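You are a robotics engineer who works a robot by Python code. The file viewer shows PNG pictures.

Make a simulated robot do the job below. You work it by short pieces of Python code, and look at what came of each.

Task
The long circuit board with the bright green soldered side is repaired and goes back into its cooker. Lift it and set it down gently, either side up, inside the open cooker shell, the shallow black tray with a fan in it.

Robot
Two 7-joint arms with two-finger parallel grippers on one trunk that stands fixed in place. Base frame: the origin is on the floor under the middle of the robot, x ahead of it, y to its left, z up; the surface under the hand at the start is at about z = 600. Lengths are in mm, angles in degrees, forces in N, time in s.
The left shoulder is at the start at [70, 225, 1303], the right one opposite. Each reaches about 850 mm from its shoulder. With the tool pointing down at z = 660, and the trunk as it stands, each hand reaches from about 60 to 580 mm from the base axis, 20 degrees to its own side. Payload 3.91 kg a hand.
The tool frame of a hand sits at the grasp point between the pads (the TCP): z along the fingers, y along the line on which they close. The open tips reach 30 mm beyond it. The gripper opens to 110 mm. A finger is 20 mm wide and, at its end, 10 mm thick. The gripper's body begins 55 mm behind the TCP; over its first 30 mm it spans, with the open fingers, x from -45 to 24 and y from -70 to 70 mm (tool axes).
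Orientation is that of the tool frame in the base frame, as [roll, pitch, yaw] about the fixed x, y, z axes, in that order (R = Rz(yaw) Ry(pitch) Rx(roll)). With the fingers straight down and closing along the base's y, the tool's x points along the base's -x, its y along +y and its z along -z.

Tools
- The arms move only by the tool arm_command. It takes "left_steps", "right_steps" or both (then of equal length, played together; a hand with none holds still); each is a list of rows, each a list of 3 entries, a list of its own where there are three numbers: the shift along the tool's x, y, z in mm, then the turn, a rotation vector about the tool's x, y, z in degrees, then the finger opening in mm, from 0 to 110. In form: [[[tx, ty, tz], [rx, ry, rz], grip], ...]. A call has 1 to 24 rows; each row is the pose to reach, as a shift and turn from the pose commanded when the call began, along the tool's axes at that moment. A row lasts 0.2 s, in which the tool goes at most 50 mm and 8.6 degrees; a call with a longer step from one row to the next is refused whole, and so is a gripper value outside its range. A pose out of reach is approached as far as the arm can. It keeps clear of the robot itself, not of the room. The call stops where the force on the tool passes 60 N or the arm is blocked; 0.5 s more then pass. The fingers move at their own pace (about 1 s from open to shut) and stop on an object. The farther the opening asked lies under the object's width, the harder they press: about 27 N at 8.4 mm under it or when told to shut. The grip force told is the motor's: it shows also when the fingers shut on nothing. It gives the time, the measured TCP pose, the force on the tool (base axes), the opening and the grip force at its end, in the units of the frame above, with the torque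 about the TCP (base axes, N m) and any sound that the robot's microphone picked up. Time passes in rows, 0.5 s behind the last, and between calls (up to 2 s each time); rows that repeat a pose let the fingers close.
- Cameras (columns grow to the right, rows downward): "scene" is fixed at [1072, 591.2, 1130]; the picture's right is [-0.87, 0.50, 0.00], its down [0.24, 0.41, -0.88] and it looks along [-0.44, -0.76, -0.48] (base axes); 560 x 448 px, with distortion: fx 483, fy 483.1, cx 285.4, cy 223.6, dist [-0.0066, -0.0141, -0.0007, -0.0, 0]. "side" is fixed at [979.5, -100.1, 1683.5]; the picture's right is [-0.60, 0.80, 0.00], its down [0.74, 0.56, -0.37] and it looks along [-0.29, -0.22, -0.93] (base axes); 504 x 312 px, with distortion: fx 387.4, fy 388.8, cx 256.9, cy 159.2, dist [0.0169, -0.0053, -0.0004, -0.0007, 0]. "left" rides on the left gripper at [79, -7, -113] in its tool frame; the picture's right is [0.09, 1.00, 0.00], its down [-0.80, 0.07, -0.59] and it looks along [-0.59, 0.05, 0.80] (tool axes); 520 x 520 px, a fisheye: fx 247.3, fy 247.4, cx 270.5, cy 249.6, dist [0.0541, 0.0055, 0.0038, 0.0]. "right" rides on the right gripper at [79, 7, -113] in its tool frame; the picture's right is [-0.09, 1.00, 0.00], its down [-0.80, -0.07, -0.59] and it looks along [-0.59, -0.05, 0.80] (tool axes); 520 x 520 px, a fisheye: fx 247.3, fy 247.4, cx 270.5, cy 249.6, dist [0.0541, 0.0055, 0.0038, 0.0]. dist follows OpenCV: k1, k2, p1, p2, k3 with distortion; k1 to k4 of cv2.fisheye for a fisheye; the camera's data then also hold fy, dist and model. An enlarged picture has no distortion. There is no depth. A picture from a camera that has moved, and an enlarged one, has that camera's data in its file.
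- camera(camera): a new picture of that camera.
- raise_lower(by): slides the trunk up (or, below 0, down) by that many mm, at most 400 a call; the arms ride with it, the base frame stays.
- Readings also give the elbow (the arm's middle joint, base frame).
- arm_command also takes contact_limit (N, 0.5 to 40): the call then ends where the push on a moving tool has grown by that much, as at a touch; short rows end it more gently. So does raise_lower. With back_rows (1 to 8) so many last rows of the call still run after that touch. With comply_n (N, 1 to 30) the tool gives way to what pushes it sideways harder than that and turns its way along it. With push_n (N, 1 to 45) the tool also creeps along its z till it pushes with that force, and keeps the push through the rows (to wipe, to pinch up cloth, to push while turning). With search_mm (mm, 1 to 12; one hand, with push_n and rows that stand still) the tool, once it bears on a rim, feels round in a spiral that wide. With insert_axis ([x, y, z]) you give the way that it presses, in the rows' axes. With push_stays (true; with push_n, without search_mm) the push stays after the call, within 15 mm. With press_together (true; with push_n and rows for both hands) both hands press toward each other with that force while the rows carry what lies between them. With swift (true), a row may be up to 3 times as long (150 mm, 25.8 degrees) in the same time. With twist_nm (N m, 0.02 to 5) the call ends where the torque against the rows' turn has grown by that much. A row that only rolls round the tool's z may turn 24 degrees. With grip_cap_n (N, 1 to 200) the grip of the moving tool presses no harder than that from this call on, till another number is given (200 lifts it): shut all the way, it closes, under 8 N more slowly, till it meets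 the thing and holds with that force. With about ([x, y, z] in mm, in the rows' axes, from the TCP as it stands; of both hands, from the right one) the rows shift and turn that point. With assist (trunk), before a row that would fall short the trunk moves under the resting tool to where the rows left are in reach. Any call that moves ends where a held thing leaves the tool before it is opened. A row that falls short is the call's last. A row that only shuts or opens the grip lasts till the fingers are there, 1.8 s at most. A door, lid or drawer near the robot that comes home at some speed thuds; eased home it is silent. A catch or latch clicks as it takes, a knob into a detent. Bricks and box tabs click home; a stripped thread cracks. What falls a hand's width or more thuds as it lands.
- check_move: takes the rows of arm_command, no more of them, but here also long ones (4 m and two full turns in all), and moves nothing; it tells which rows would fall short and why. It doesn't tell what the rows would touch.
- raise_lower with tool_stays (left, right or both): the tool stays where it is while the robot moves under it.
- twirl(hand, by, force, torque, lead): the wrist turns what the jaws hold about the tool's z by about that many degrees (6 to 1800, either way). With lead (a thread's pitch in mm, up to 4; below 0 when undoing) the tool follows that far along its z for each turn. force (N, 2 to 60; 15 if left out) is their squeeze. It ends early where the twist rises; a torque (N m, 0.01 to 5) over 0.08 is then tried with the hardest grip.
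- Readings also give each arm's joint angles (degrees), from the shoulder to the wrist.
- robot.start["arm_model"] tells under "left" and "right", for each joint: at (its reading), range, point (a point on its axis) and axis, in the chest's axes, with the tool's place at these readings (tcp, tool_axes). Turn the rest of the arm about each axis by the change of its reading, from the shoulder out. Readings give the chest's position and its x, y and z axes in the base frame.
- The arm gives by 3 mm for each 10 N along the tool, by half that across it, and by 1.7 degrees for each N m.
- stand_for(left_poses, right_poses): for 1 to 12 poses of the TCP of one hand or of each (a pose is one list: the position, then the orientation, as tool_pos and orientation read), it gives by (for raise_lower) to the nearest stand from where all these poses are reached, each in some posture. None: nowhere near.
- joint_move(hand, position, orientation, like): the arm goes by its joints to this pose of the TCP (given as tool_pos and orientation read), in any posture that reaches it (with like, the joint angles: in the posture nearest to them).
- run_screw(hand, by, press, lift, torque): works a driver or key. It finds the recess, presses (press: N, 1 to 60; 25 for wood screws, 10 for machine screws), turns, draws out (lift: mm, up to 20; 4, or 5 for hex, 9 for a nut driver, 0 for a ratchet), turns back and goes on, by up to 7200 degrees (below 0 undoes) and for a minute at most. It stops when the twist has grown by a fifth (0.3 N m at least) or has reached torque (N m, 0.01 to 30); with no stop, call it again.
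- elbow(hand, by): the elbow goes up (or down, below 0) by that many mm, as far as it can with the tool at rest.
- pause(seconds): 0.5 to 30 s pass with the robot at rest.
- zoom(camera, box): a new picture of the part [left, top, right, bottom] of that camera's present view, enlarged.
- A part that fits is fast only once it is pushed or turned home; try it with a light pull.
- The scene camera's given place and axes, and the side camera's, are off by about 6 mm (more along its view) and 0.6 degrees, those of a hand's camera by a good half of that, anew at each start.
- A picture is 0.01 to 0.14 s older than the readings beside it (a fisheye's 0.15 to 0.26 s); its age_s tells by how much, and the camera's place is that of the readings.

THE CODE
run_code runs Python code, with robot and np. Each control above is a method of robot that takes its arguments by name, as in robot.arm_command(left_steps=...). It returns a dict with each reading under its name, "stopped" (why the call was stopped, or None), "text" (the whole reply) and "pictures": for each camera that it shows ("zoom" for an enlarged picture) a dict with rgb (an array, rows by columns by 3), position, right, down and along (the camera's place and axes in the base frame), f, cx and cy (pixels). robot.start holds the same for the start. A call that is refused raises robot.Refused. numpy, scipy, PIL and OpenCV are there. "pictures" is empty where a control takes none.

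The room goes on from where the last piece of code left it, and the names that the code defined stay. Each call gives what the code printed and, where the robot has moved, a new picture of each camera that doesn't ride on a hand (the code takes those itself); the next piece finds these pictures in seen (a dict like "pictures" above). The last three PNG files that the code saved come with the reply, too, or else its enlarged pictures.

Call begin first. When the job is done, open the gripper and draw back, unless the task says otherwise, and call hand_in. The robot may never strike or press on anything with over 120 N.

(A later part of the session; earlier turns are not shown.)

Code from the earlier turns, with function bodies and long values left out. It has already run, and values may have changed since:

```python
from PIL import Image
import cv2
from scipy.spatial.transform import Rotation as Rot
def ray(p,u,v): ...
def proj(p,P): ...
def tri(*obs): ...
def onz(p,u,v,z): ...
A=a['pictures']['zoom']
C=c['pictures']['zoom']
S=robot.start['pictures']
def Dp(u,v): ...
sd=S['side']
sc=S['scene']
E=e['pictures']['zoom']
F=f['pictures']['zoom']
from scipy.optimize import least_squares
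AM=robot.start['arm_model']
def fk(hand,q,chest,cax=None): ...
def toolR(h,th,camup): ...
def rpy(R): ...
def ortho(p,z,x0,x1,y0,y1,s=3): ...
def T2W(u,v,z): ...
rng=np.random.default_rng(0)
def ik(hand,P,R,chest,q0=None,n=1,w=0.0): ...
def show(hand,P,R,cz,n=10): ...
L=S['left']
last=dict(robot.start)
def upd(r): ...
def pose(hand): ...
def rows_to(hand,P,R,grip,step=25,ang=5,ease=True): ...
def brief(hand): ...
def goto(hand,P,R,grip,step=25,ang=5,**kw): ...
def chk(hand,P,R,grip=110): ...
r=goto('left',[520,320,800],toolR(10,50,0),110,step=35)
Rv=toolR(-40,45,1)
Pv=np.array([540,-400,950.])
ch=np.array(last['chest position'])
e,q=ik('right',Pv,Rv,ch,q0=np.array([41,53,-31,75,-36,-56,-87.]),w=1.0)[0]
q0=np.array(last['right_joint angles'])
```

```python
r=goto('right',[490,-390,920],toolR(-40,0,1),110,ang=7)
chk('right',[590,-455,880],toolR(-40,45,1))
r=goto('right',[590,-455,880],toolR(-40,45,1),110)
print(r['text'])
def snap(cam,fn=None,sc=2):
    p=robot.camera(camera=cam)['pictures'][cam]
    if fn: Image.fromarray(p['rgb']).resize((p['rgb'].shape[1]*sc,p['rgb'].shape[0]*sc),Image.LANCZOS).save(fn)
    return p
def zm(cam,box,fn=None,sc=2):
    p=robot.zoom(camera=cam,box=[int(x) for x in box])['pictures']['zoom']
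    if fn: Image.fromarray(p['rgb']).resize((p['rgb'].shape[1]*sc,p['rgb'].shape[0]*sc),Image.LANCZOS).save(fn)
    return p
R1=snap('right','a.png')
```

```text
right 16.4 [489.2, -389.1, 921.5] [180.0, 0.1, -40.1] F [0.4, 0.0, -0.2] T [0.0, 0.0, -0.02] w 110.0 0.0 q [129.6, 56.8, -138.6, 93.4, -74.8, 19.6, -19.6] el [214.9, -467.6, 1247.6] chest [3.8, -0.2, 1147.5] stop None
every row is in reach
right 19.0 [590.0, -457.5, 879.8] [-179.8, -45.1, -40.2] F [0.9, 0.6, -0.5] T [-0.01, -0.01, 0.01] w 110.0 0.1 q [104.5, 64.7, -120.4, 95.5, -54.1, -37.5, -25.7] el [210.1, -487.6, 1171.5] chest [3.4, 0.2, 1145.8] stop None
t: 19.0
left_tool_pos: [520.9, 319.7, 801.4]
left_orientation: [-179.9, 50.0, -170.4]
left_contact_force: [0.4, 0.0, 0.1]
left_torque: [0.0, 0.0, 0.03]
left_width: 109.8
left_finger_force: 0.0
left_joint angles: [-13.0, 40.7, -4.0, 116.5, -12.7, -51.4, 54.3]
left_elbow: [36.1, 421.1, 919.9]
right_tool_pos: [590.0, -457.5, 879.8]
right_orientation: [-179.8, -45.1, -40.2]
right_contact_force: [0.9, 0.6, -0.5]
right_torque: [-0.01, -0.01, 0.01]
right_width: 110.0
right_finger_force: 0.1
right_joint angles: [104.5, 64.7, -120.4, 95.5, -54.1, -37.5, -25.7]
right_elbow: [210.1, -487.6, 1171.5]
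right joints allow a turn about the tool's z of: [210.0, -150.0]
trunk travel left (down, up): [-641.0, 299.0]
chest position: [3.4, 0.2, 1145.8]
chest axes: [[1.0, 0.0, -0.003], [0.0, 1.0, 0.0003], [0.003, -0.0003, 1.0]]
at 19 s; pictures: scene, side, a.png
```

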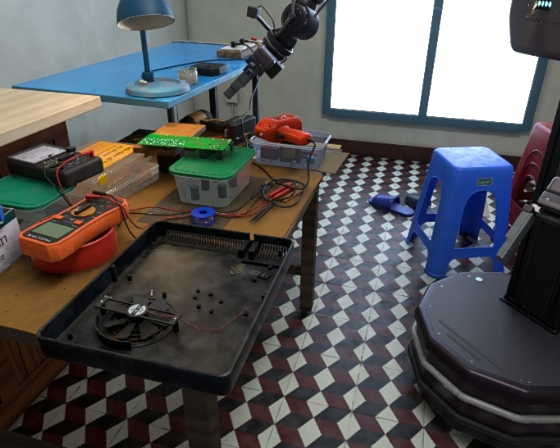

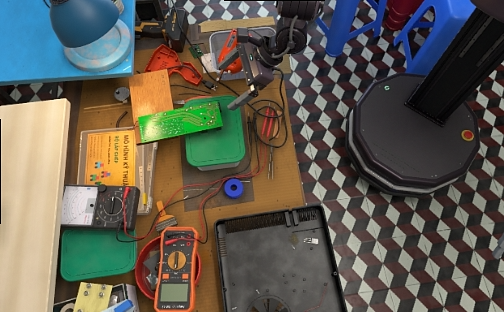

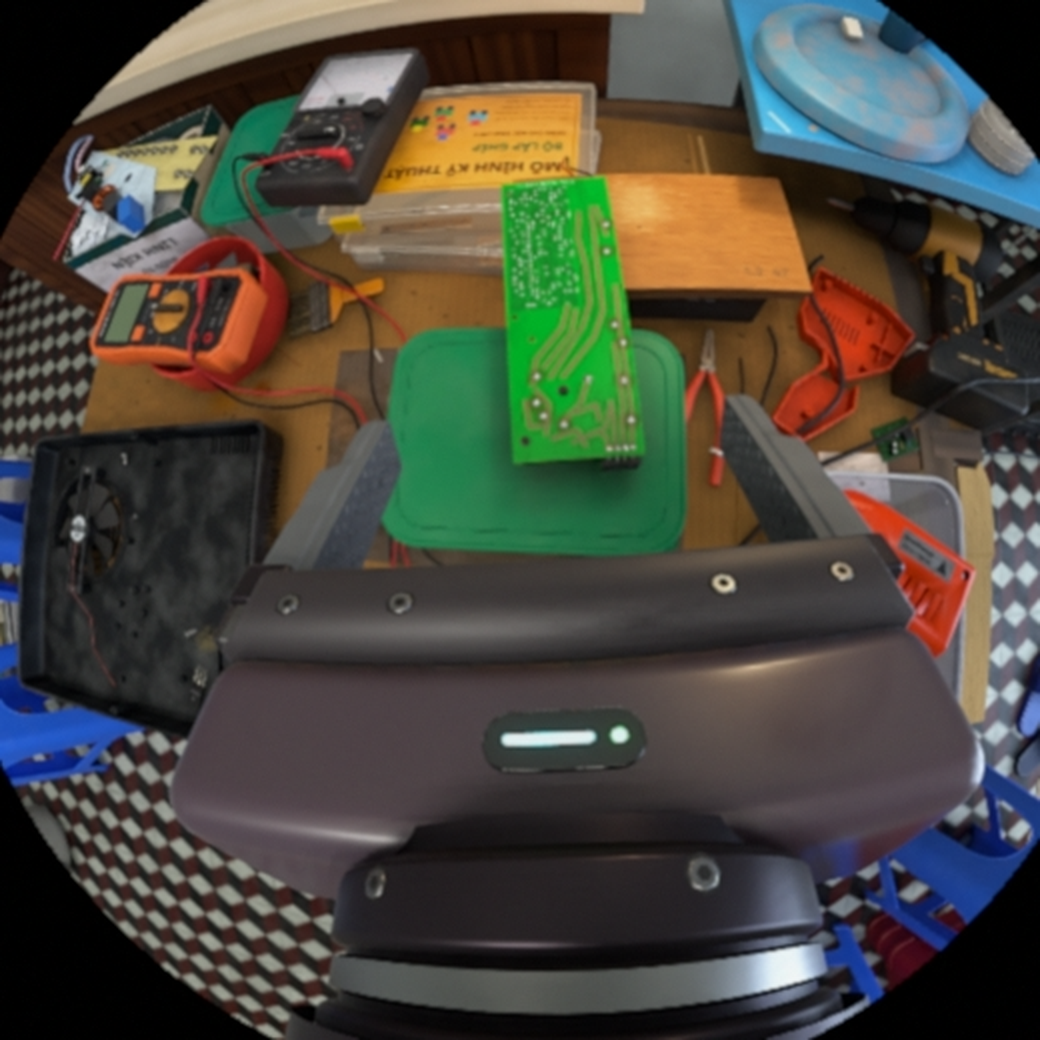

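```python
Z1=zm('right',[205,70,365,250],'a.png')
r=upd(robot.elbow(hand='right',by=-150));brief('right')
r=upd(robot.raise_lower(by=-120,tool_stays='right'));brief('right')
r=goto('right',[690,-500,830],toolR(-40,40,1),110)
R2=snap('right','c.png')
print(proj(R2,[[823.6,-599.6,730.8],[772.9,-659.2,731.3],[602.3,-513.7,729.8],[649.9,-457.1,727.8]]))
```

```text
right 21.5 [590.6, -455.7, 879.1] [-179.8, -45.0, -40.2] F [-0.3, 0.2, -0.5] T [0.01, -0.01, -0.02] w 110.0 0.1 q [35.0, 60.1, -29.7, 94.0, -61.2, -58.9, -55.4] el [177.4, -482.3, 1023.9] chest [2.7, -1.0, 1145.4] stop None
right 24.9 [590.0, -458.4, 880.0] [-179.8, -45.1, -40.1] F [0.2, -1.1, 0.9] T [0.01, 0.01, 0.0] w 110.0 0.0 q [77.8, 66.1, -62.7, 94.4, -83.9, -44.4, -32.2] el [204.9, -491.7, 1002.6] chest [3.4, 0.6, 1025.6] stop None
right 26.3 [689.6, -497.1, 828.6] [179.9, -40.1, -40.0] F [-0.2, -0.4, -0.2] T [-0.01, 0.0, 0.01] w 110.0 0.0 q [79.0, 51.1, -66.3, 59.2, -65.1, -40.3, -58.4] el [271.4, -447.2, 996.2] chest [4.1, -0.5, 1026.2] stop None
[[257.14861729 100.65515918]
 [327.2249049   96.37005913]
 [350.90314961 304.35035604]
 [274.83808721 310.36508331]]
at 26 s; pictures: scene, side, a.png, c.png
```

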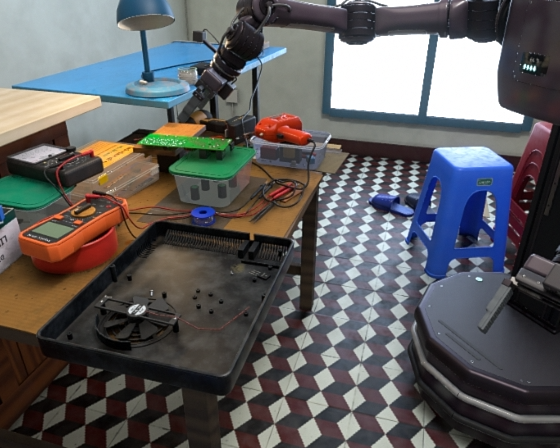

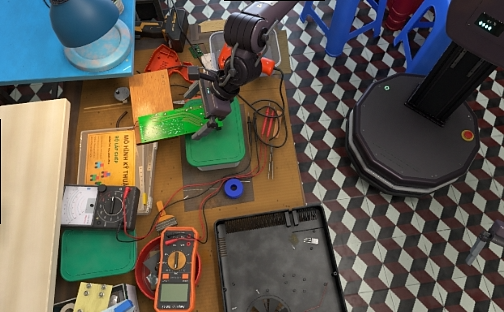

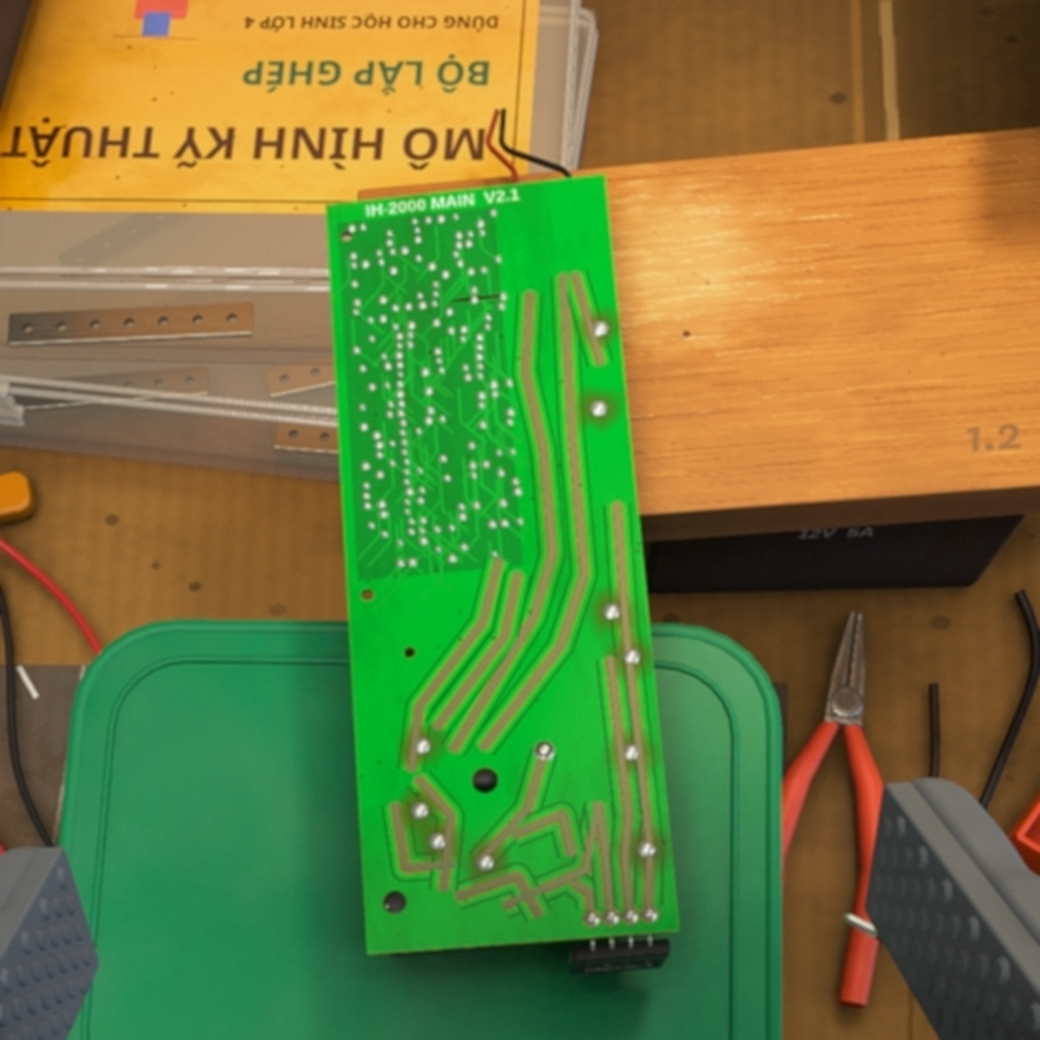

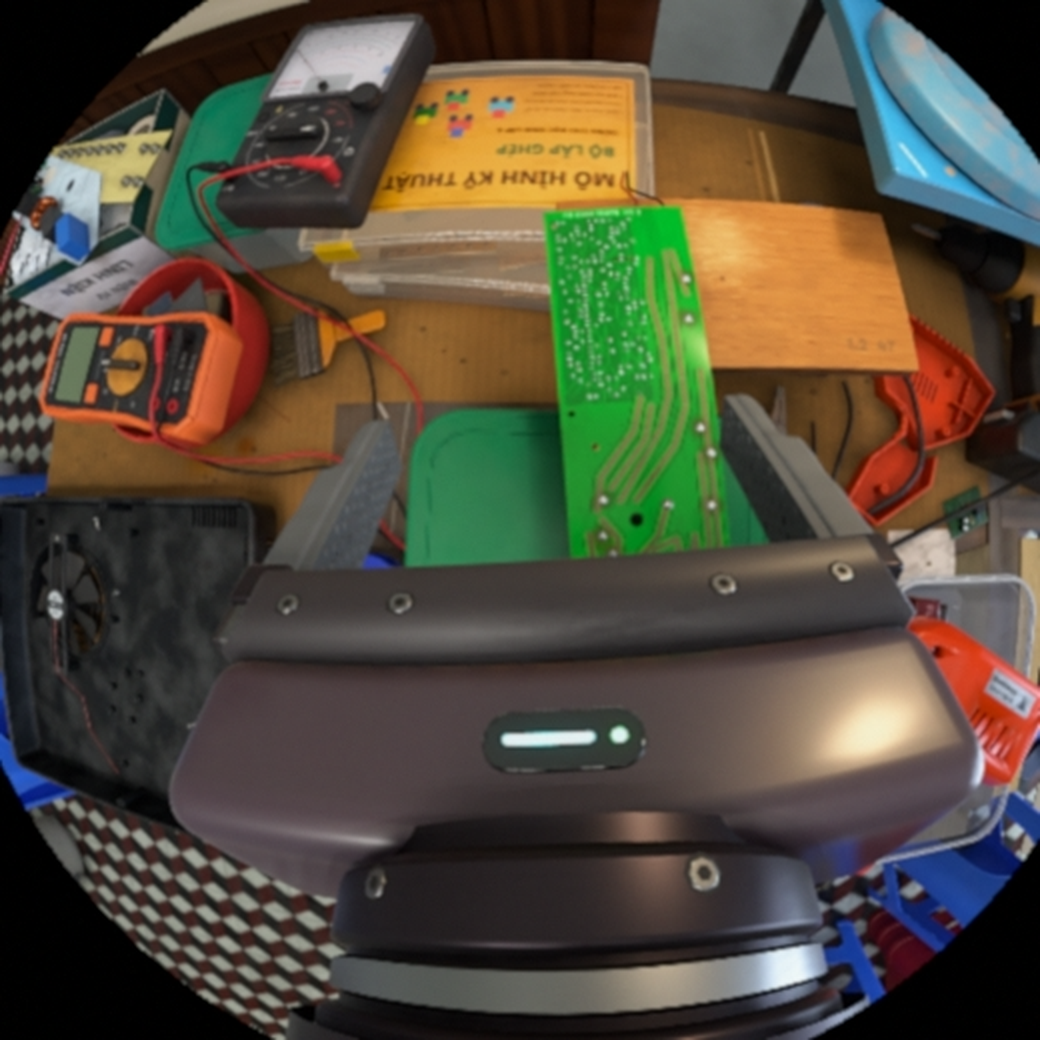

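```python
Z2=zm('right',[225,75,425,290],'a.png')
r=goto('right',[595,-525,820],toolR(-40,45,1),110)
R3=snap('right')
uv=proj(R3,[[823.6,-599.6,730.8],[772.9,-659.2,731.3],[602.3,-513.7,729.8],[649.9,-457.1,727.8]]);print(uv)
cx,cy=uv.mean(0)
Z3=zm('right',[cx-110,cy-110,cx+110,cy+110],'b.png')
```

```text
right 27.5 [596.8, -528.7, 819.2] [179.9, -44.9, -39.7] F [0.6, 0.8, 0.1] T [-0.04, 0.02, 0.04] w 110.0 0.0 q [69.5, 72.8, -65.4, 88.1, -61.9, -40.2, -49.8] el [172.7, -506.8, 997.2] chest [3.0, -0.9, 1026.0] stop None
[[190.98582831  86.43000364]
 [253.09067796  76.96149803]
 [260.30197707 264.84912273]
 [184.82711655 269.35949913]]
at 27 s; pictures: scene, side, a.png, b.png
```

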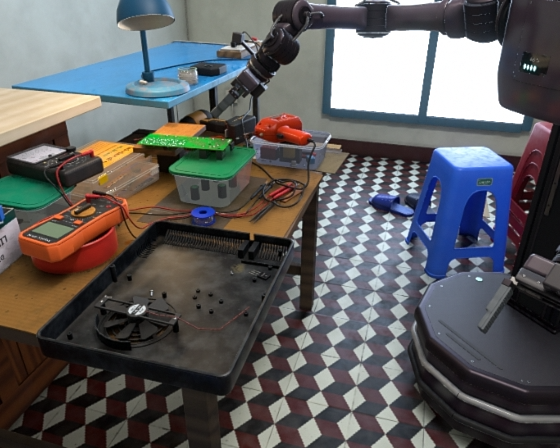

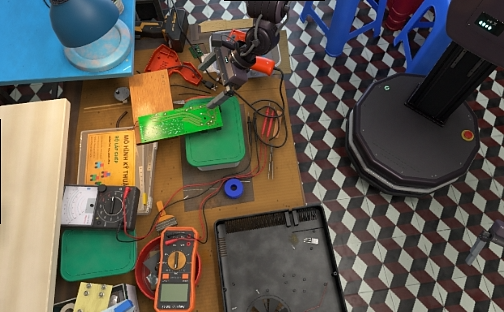

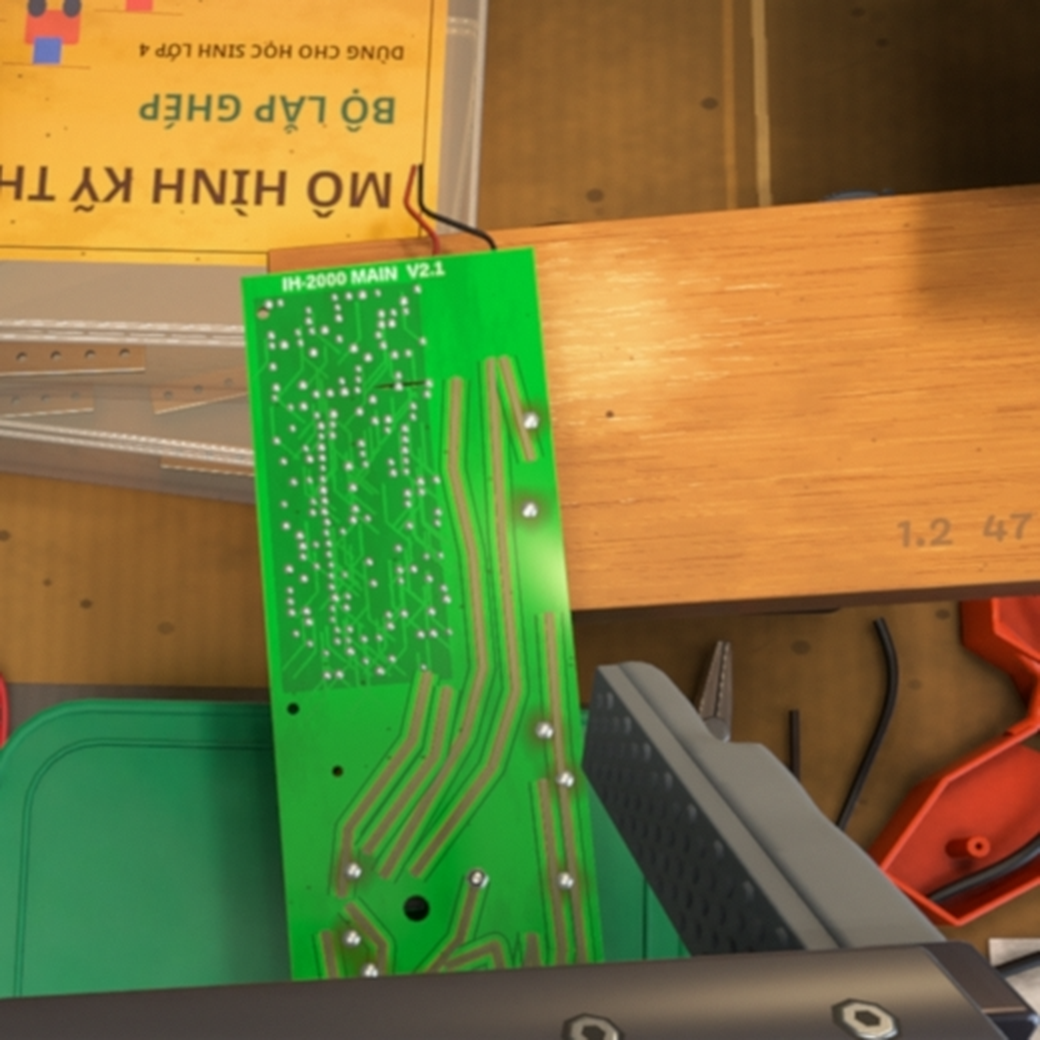

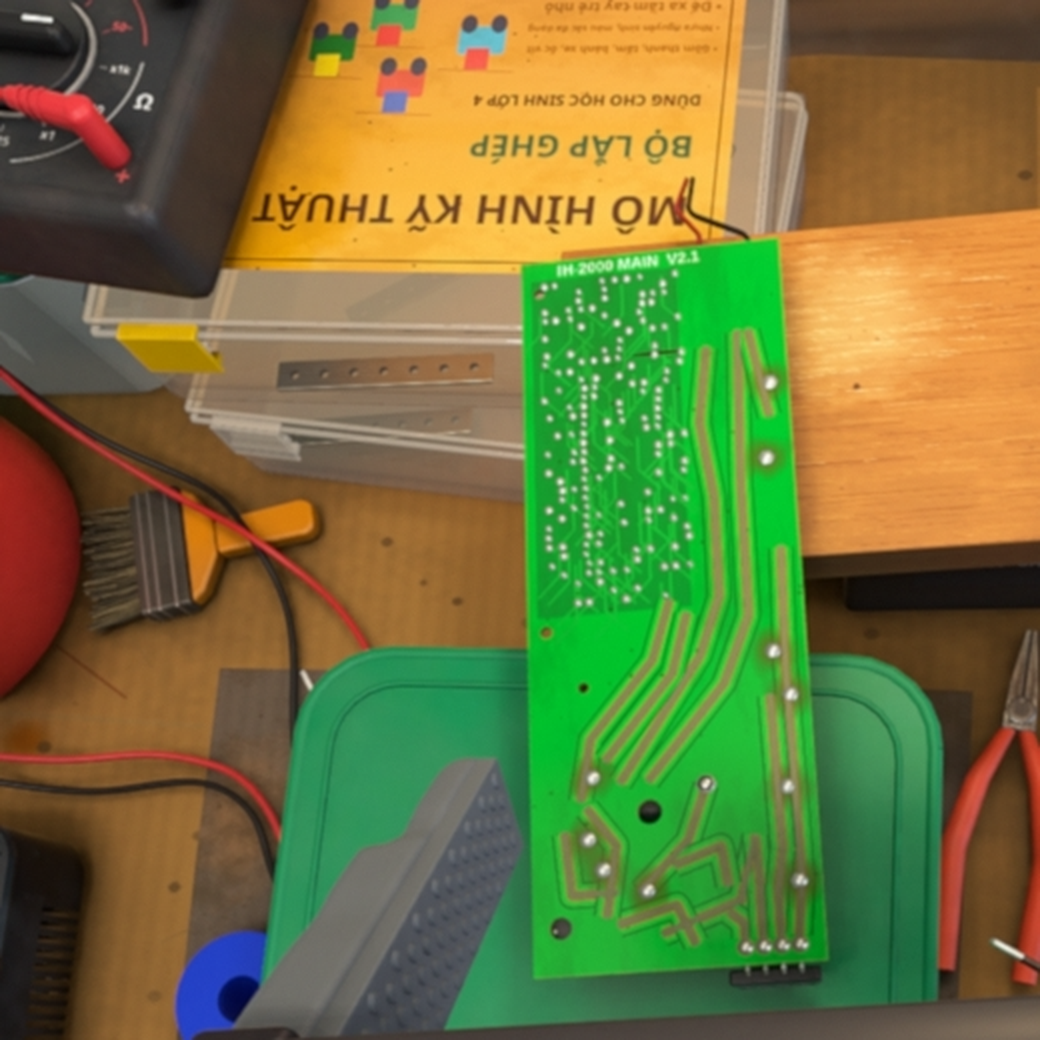

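```python
def h(p,u,v): return (p,(u+.5)/2-.5,(v+.5)/2-.5)
pts={
'LL':[h(Z1,327,205),h(Z2,241,277),h(Z3,522,265),h(F,135,509),h(E,64,339)],
'LR':[h(Z1,606,176),h(Z2,534,248),h(Z3,779,239),h(F,100,260),h(E,188,246)],
'HL':[h(Z1,367,955),h(Z3,534,978),h(F,916,344),h(E,882,399)],
'HR':[h(Z1,680,931),h(Z3,828,961),h(F,861,104),h(E,955,298)],
'hole':[h(Z1,484,780),h(Z2,416,908),h(Z3,649,811),h(F,740,272),h(E,745,343)],
'h2':[h(Z1,367,594),h(Z2,293,708),h(Z3,546,632),h(F,565,400),h(E,508,363)],
'lead':[h(Z1,498,111),h(Z2,415,166),h(Z3,686,179),h(E,34,302)],
}
Bp={}
for k,v in pts.items():
    hand=[o for o in v if o[0] is Z1 or o[0] is Z2 or o[0] is Z3]
    print(k,'hand',tri(*hand),'all',tri(*v)); Bp[k]=tri(*v)[0]
for z in (724,727,730):
  print(z)
  for Z in (Z1,Z3):
    cs={k:onz(*[o for o in pts[k] if o[0] is Z][0],z) for k in ('LL','LR','HL','HR')}
    ax=(cs['LL']+cs['LR']-cs['HL']-cs['HR'])/2
    print('  Hc',(cs['HL']+cs['HR'])/2,'len',np.linalg.norm(ax).round(1),'hd',np.degrees(np.arctan2(ax[1],ax[0])).round(1),'w',np.linalg.norm(cs['HL']-cs['HR']).round(1),np.linalg.norm(cs['LL']-cs['LR']).round(1))
print('lid',tri(h(Z1,180,620),h(Z2,100,700),h(Z3,390,648)))
print('plank knot',tri(h(Z1,686,333),h(Z2,609,413),h(Z3,856,386),h(F,245,190)))
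```

```text
LL hand (array([ 819.6, -617. ,  706.6]), [0.4, 0.2, 0.4]) all (array([ 816.7, -613.4,  715.8]), [3.6, 1.9, 4.7, 9.6, 10.2])
LR hand (array([ 764.7, -680.7,  707. ]), [0.2, 0.0, 0.2]) all (array([ 763.8, -675.7,  716. ]), [4.1, 2.2, 5.0, 10.3, 10.5])
HL hand (array([ 640.9, -467.1,  709. ]), [0.2, 0.2]) all (array([ 642.3, -467.1,  717.1]), [3.1, 4.0, 10.4, 6.8])
HR hand (array([ 586.6, -530.6,  712.2]), [0.3, 0.3]) all (array([ 590.7, -529.2,  719.1]), [4.2, 4.8, 10.9, 5.7])
hole hand (array([ 654.1, -523.5,  708.9]), [0.4, 0.4, 0.3]) all (array([ 655.6, -522.4,  717.9]), [3.7, 0.7, 4.7, 10.0, 6.8])
h2 hand (array([ 717.7, -538.6,  708. ]), [0.5, 0.3, 0.4]) all (array([ 717.5, -537.1,  717. ]), [3.5, 1.1, 4.8, 9.8, 8.2])
lead hand (array([ 811. , -680.8,  698.6]), [0.2, 0.2, 0.4]) all (array([ 805.3, -674.8,  710.7]), [3.2, 2.0, 4.3, 8.5])
724
  Hc [ 611.75 -496.7   724.  ] len 219.3 hd -40.1 w 79.9 79.3
  Hc [ 611.1 -500.1  724. ] len 216.4 hd -40.1 w 78.5 78.2
727
  Hc [ 611.3  -496.15  727.  ] len 217.0 hd -40.1 w 79.0 78.5
  Hc [ 610.6 -500.3  727. ] len 213.6 hd -40.1 w 77.5 77.2
730
  Hc [ 610.8  -495.65  730.  ] len 214.8 hd -40.1 w 78.2 77.7
  Hc [ 610.15 -500.5   730.  ] len 210.7 hd -40.1 w 76.4 76.3
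lid (array([ 766.1, -500.2,  682.7]), [0.3, 1.6, 1.3])
plank knot (array([ 721.2, -674.1,  684. ]), [1.7, 2.6, 0.8, 3.6])
at 27 s; pictures: none, as the robot has not moved
```

```python
Hc=np.array([613.8,-498.8,710.]);dv=np.array([np.cos(np.radians(-40.1)),np.sin(np.radians(-40.1)),0]);nv=np.array([-dv[1],dv[0],0])
Rg=toolR(-40.1,50,1)
Gp=Hc+65*dv;Gp[2]=709
Pg=Gp-19*Rg[:,2];print(Gp,Pg)
r=goto('right',Pg+[0,0,75],Rg,110)
R4=snap('right')
p,Rm=pose('right')
tips=np.array([[x,y,z] for y in(-55,55) for x in (-10,10) for z in (30,)])
uv=proj(R4,p+tips@Rm.T);print(uv)
Z4=zm('right',[170,50,400,290],'a.png')
im=np.array(Image.fromarray(Z4['rgb']).resize((1040,1040),Image.LANCZOS))
for q in proj(Z4,p+tips@Rm.T): cv2.circle(im,(int(q[0]*2+.5),int(q[1]*2+.5)),4,(255,0,0),1)
for k in ('LL','LR','HL','HR','hole','h2'):
    hand=[o for o in pts[k] if o[0] is Z1 or o[0] is Z2 or o[0] is Z3]
    q=proj(Z4,tri(*hand)[0])[0];cv2.circle(im,(int(q[0]*2+.5),int(q[1]*2+.5)),5,(255,0,255),1)
Image.fromarray(im).save('a.png');print(proj(Z4,p+tips@Rm.T)*2+.5)
zm('scene',[130,70,280,190],'b.png')
```

```text
[ 663.51989106 -540.66803593  709.        ] [ 652.38657908 -531.29291672  721.21296458]
right 28.5 [650.5, -531.4, 796.9] [179.5, -50.1, -40.2] F [-0.7, -0.9, 0.6] T [-0.01, 0.02, 0.02] w 110.0 0.1 q [68.5, 65.0, -68.5, 77.8, -48.4, -44.1, -58.8] el [207.0, -489.9, 978.8] chest [3.5, -0.8, 1026.0] stop None
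[[197.43585352 234.25421638]
 [190.28424464 209.30316762]
 [354.22289954 223.07537875]
 [356.93573224 196.67476513]]
[[197.37659777 841.68132767]
 [169.80631412 755.15842749]
 [734.00166116 802.72547228]
 [746.98677482 709.73928231]]
at 28 s; pictures: scene, side, a.png, b.png
```

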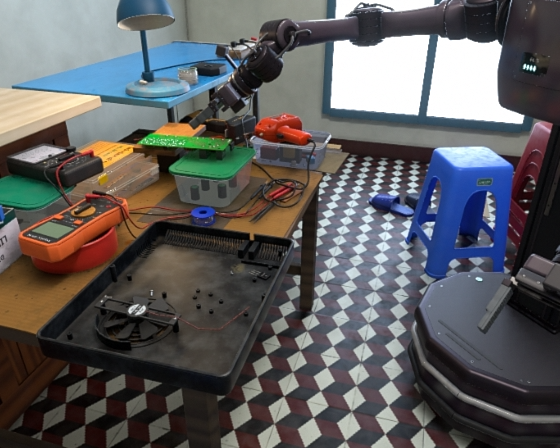

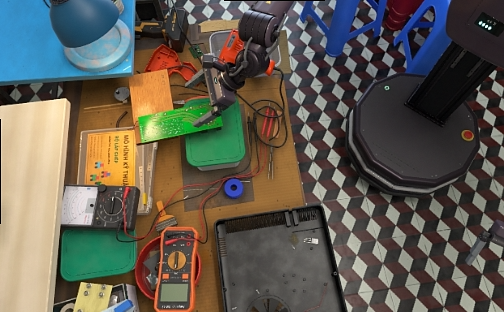

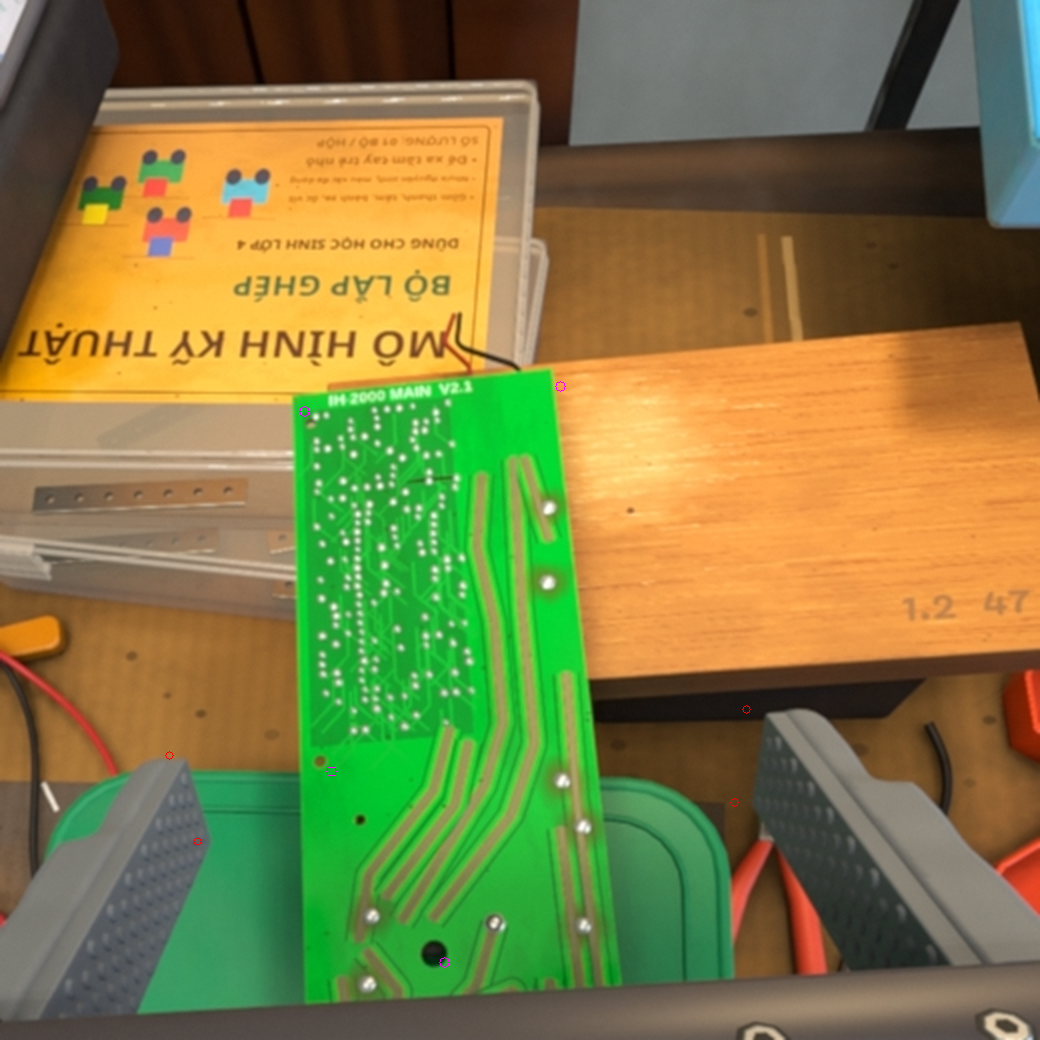

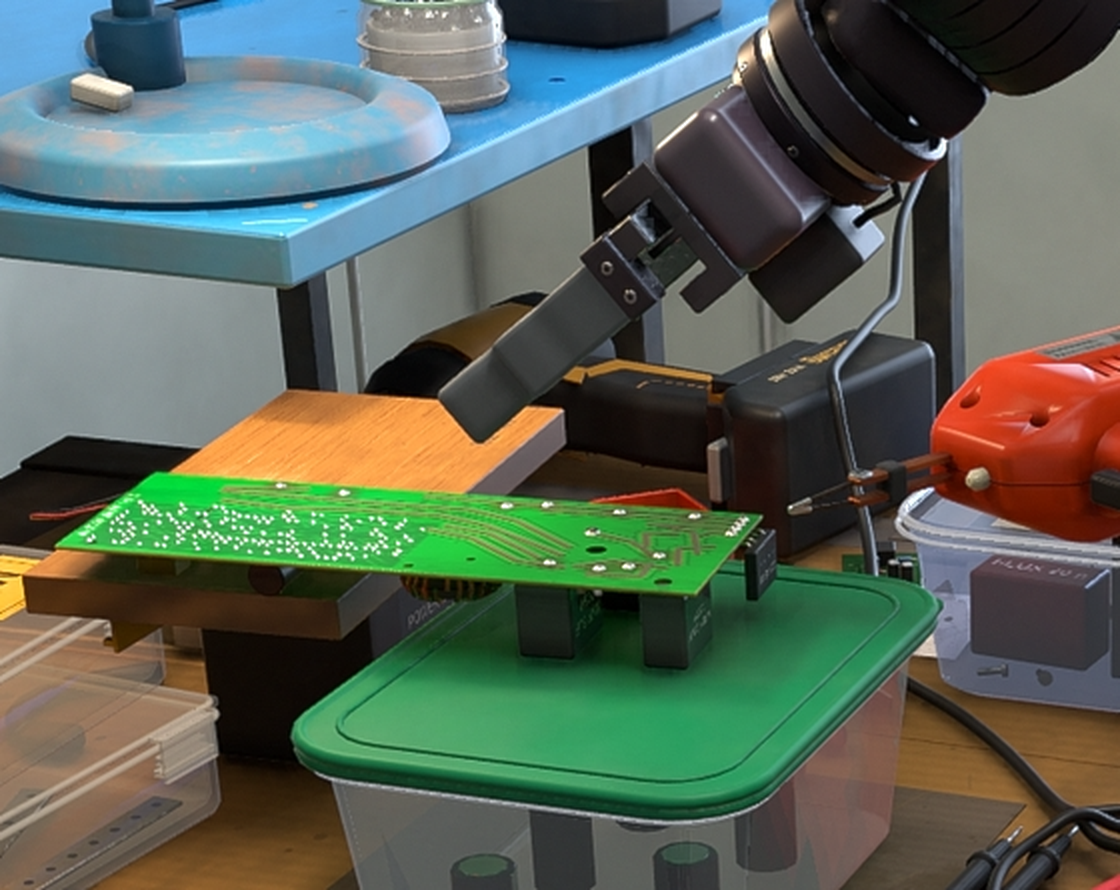

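```python
E4=zm('scene',[165,90,255,165],None)
F4=zm('side',[175,75,255,140],None)
p4,Rm4=pose('right')
tipsall=np.array([[x,y,30] for y in(-65,-55,55,65) for x in (-10,10)],float)
for Z,fn in ((E4,'a.png'),(F4,'b.png')):
    im=np.array(Image.fromarray(Z['rgb']).resize((Z['rgb'].shape[1]*2,Z['rgb'].shape[0]*2),Image.LANCZOS))
    uv=proj(Z,p4+tipsall@Rm4.T)*2+.5
    for q in uv: cv2.circle(im,(int(q[0]),int(q[1])),3,(255,0,255),1)
    print(np.c_[tipsall,uv.round()])
    Image.fromarray(im).save(fn)
```

```text
[[-10. -65.  30. 369. 513.]
 [ 10. -65.  30. 301. 435.]
 [-10. -55.  30. 386. 497.]
 [ 10. -55.  30. 319. 420.]
 [-10.  55.  30. 560. 343.]
 [ 10.  55.  30. 499. 272.]
 [-10.  65.  30. 575. 330.]
 [ 10.  65.  30. 514. 259.]]
[[-10. -65.  30. 358. 482.]
 [ 10. -65.  30. 303. 466.]
 [-10. -55.  30. 352. 449.]
 [ 10. -55.  30. 297. 433.]
 [-10.  55.  30. 288. 109.]
 [ 10.  55.  30. 234.  88.]
 [-10.  65.  30. 282.  79.]
 [ 10.  65.  30. 228.  58.]]
at 28 s; pictures: a.png, b.png
```

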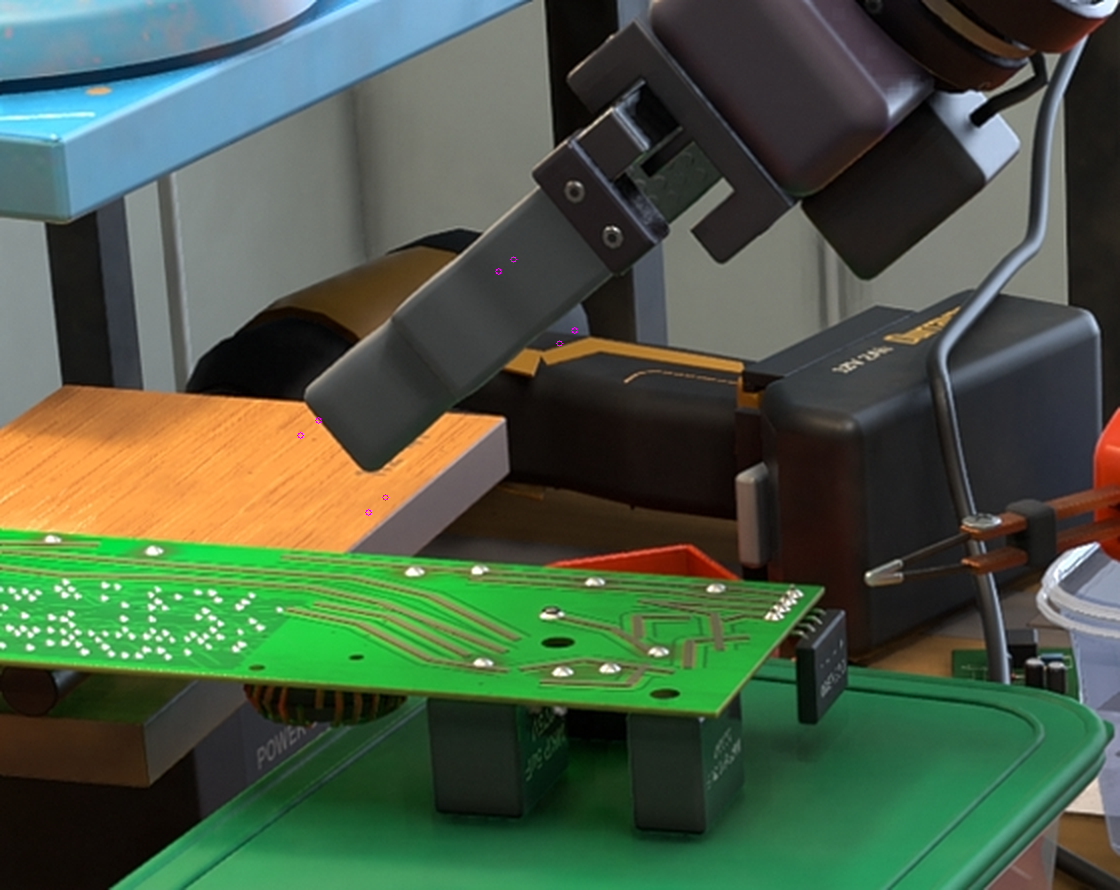

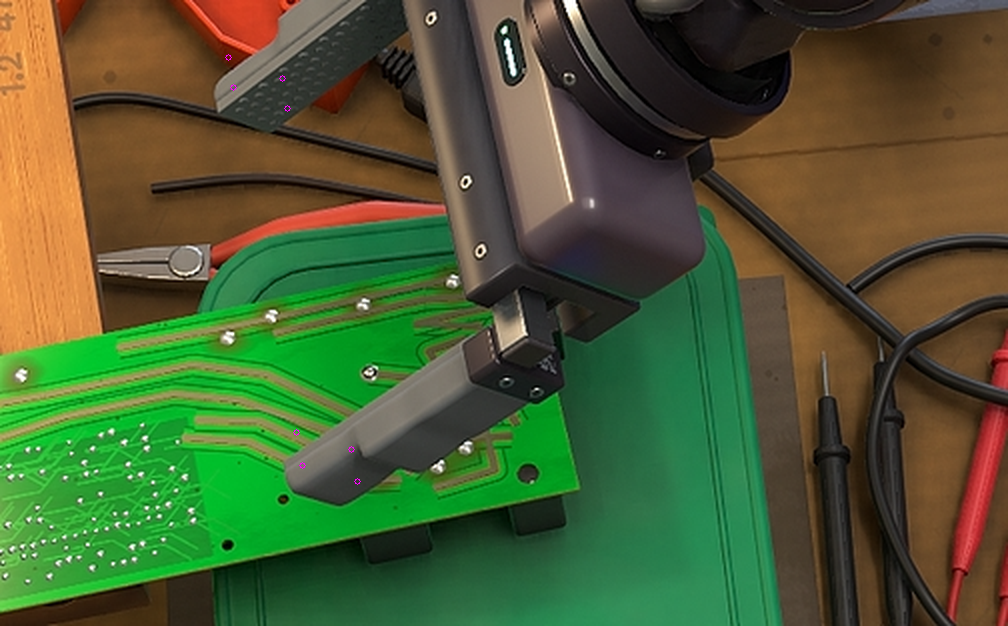

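```python
pts['LL'].append(h(Z4,293,395));pts['LR'].append(h(Z4,552,370));pts['hole']+= [h(Z4,433,953),h(E4,557,643)];pts['h2']+=[h(Z4,320,761),h(E4,257,668),h(F4,227,545)]
pts['HL']+=[h(E4,720,713),h(F4,579,489)];pts['HR'].append(h(E4,824,586));pts['lead'].append(h(Z4,456,314))
pts['knot']=[h(Z1,686,333),h(Z2,609,413),h(Z3,856,386),h(Z4,630,510),h(F,245,190)]
pts['plank']=[h(Z4,1020,323),h(E,358,141),h(E4,65,386)]
pts['spool']=[h(Z3,244,1000),(A,291,390),(C,342,21),(sd,234,187)]
pts['rimFLx']=[(C,258,41),Dp(148,158)]
pts['postfan']=[(C,270,171),Dp(414,514)]
pts['postL']=[(C,206,139),Dp(238,481)]
pts['screw']=[(C,395,133),Dp(545,293)]
def camof(p):
    if np.allclose(p['position'],sc['position']): return 'scene'
    if np.allclose(p['position'],sd['position']): return 'side'
    return 'right'
known=[]
def addk(Z,tp,u,v,pp): known.append((h(Z,u,v),pp[0]+pp[1]@np.array(tp,float)))
pp=(p4,Rm4)
addk(E4,[10,-65,30],301,398,pp);addk(E4,[-10,-65,30],368,477,pp)
addk(F4,[10,55,30],217,110,pp);addk(F4,[-10,55,30],272,133,pp);addk(F4,[10,-65,30],288,490,pp);addk(F4,[-10,-65,30],343,507,pp)
tipobs=[((10,-55,30),186,757),((-10,-55,30),212,845),((10,55,30),766,712),((-10,55,30),753,805)]
def adj(p,x):
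    # x: 3 shift in camera axes, 3 rotvec (deg) in camera axes
    M=np.stack([p['right'],p['down'],p['along']],1)
    M2=M@Rot.from_rotvec(x[3:],degrees=True).as_matrix()
    q=dict(p);q['position']=p['position']+M@x[:3];q['right'],q['down'],q['along']=M2.T
    return q
def bundle(pts,known,verbose=True):
    views=[]
    for v in list(pts.values())+[[k[0] for k in known]]:
        for o in v:
            key=tuple(o[0]['position'])
            if camof(o[0])=='right' and key not in views: views.append(key)
    names=list(pts);X0=np.array([tri(*pts[k])[0] for k in names])
    nv_=len(views)
    def unpack(x):
        return dict(scene=x[0:6],side=x[6:12],right=x[12:18]),x[18:18+6*nv_].reshape(-1,6),x[18+6*nv_:].reshape(-1,3)
    def nrm(o):
        _,d=ray(*o);p=o[0];c=np.array([d@p['right'],d@p['down'],d@p['along']]);return c/np.linalg.norm(c)
    obs=[(i,o,nrm(o),camof(o[0])) for i,k in enumerate(names) for o in pts[k]]
    kob=[(P,o,nrm(o),camof(o[0])) for o,P in known]
    tob=[(p4+Rm4@np.array(t,float),nrm(h(Z4,u,v))) for t,u,v in tipobs]
    def err(p,P,c):
        d=P-p['position'];d=np.array([d@p['right'],d@p['down'],d@p['along']]);d/=np.linalg.norm(d)
        return np.degrees(d-c)[:2]
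    def res(x):
        cm,vw,X=unpack(x);out=[]
        def cam(p,n): return adj(p,cm[n]+(vw[views.index(tuple(p['position']))] if n=='right' else 0))
        for i,o,c,n in obs: out.append(err(cam(o[0],n),X[i],c)/(0.12 if n=='right' else 0.04))
        for P,o,c,n in kob: out.append(err(cam(o[0],n),P,c)/0.07)
        for P,c in tob: out.append(err(adj(Z4,cm['right']),P,c)/0.25)
        for n in('scene','side'): out.append(cm[n]/[4,4,7,.4,.4,.4])
        out.append(cm['right']/[2.5,2.5,3,.3,.3,.3]);out.append((vw/[.7,.7,.7,.25,.25,.25]).ravel())
        return np.concatenate(out)
    s=least_squares(res,np.concatenate([np.zeros(18+6*nv_),X0.ravel()]),loss='soft_l1',f_scale=2,x_scale='jac',max_nfev=40)
    cm,vw,X=unpack(s.x)
    cov=np.linalg.inv(s.jac.T@s.jac);sg=np.sqrt(np.diag(cov))[18+6*nv_:].reshape(-1,3)
    if verbose:
        print('cost',s.cost,len(s.fun));print({k:v.round(2) for k,v in cm.items()});print(vw.round(2))
        for k,P,g in zip(names,X,sg): print(k,P.round(1),g.round(1))
    return cm,dict(zip(names,X))
cm,X=bundle(pts,known)
print(np.linalg.norm(X['LL']-X['HL']),np.linalg.norm(X['LL']-X['LR']),np.linalg.norm(X['HL']-X['HR']))
```

```text
cost 23.97250836486494 188
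{'scene': array([-1.48,  0.76,  6.33, -0.26,  0.09, -0.34]), 'side': array([ 1.77, -1.94, -2.34,  0.21,  0.11,  0.27]), 'right': array([-2.32, -0.  , -0.31,  0.16, -0.32, -0.11])}
[[-0.13 -0.33  0.09  0.17 -0.09 -0.04]
 [ 0.    0.28 -0.38  0.01  0.06 -0.06]
 [-0.49 -0.3  -0.33  0.25 -0.44  0.03]
 [ 0.44  0.41  0.2  -0.36  0.17 -0.04]]
LL [ 817.7 -610.   717.6] [0.9 1.1 1.5]
LR [ 765.2 -672.5  716.8] [0.9 1.3 1.6]
HL [ 644.2 -464.8  716.3] [0.7 0.8 1.2]
HR [ 591.8 -527.6  716.4] [0.7 0.8 1.4]
hole [ 657.4 -520.2  716.8] [0.6 0.7 1.2]
h2 [ 719.1 -534.5  717.3] [0.6 0.8 1.2]
lead [ 810.8 -673.2  708. ] [1.1 1.5 1.7]
knot [ 719.3 -661.9  702.7] [0.8 1.4 1.9]
plank [ 677.7 -799.1  701.7] [1.2 3.4 2.2]
spool [ 747.  -353.7  621.9] [1.1 1.3 1.6]
rimFLx [ 856.5 -330.8  634.7] [1.5 1.8 2. ]
postfan [ 914.9 -110.9  613.9] [1.8 2.2 2.3]
postL [ 955.2 -192.7  614.6] [1.8 2.  2.2]
screw [ 782.  -120.6  607.1] [1.7 2.  2.1]
226.14402041744097 81.6491645462487 81.79208211417114
at 28 s; pictures: none, as the robot has not moved
```

```python
Hc=(X['HL']+X['HR'])/2;hd=-39.9
dv=np.array([np.cos(np.radians(hd)),np.sin(np.radians(hd)),0]);nv=np.array([-dv[1],dv[0],0])
Rg=toolR(hd,52,1)
Gp=Hc+68*dv;Gp[2]=715.8
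Pg=Gp-17*Rg[:,2];print(Gp,Pg)
r=goto('right',Pg+[0,0,35],Rg,110,step=15)
r=goto('right',Pg,Rg,110,step=5,contact_limit=4)
zm('scene',[150,105,260,185],'a.png');zm('side',[160,80,250,145],'b.png');Z5=zm('right',[150,60,420,300],'c.png')
```

```text
[ 670.16645282 -539.84028574  715.8       ] [ 659.8893682  -531.24730922  726.26624508]
right 29.6 [661.6, -529.3, 761.9] [-179.8, -51.8, -39.6] F [-0.2, 0.6, 0.0] T [-0.02, -0.02, -0.01] w 110.0 0.1 q [65.5, 63.5, -72.0, 75.5, -38.0, -43.3, -62.6] el [208.4, -484.6, 970.0] chest [3.5, -0.8, 1026.0] stop None
right 31.6 [658.1, -532.1, 727.0] [-179.5, -52.2, -40.2] F [-0.5, -0.2, -0.6] T [0.0, 0.01, 0.01] w 110.0 0.1 q [62.6, 62.4, -74.4, 73.5, -31.5, -42.8, -63.7] el [213.4, -482.6, 955.3] chest [3.5, -0.8, 1026.0] stop None
at 32 s; pictures: scene, side, a.png, b.png, c.png
```

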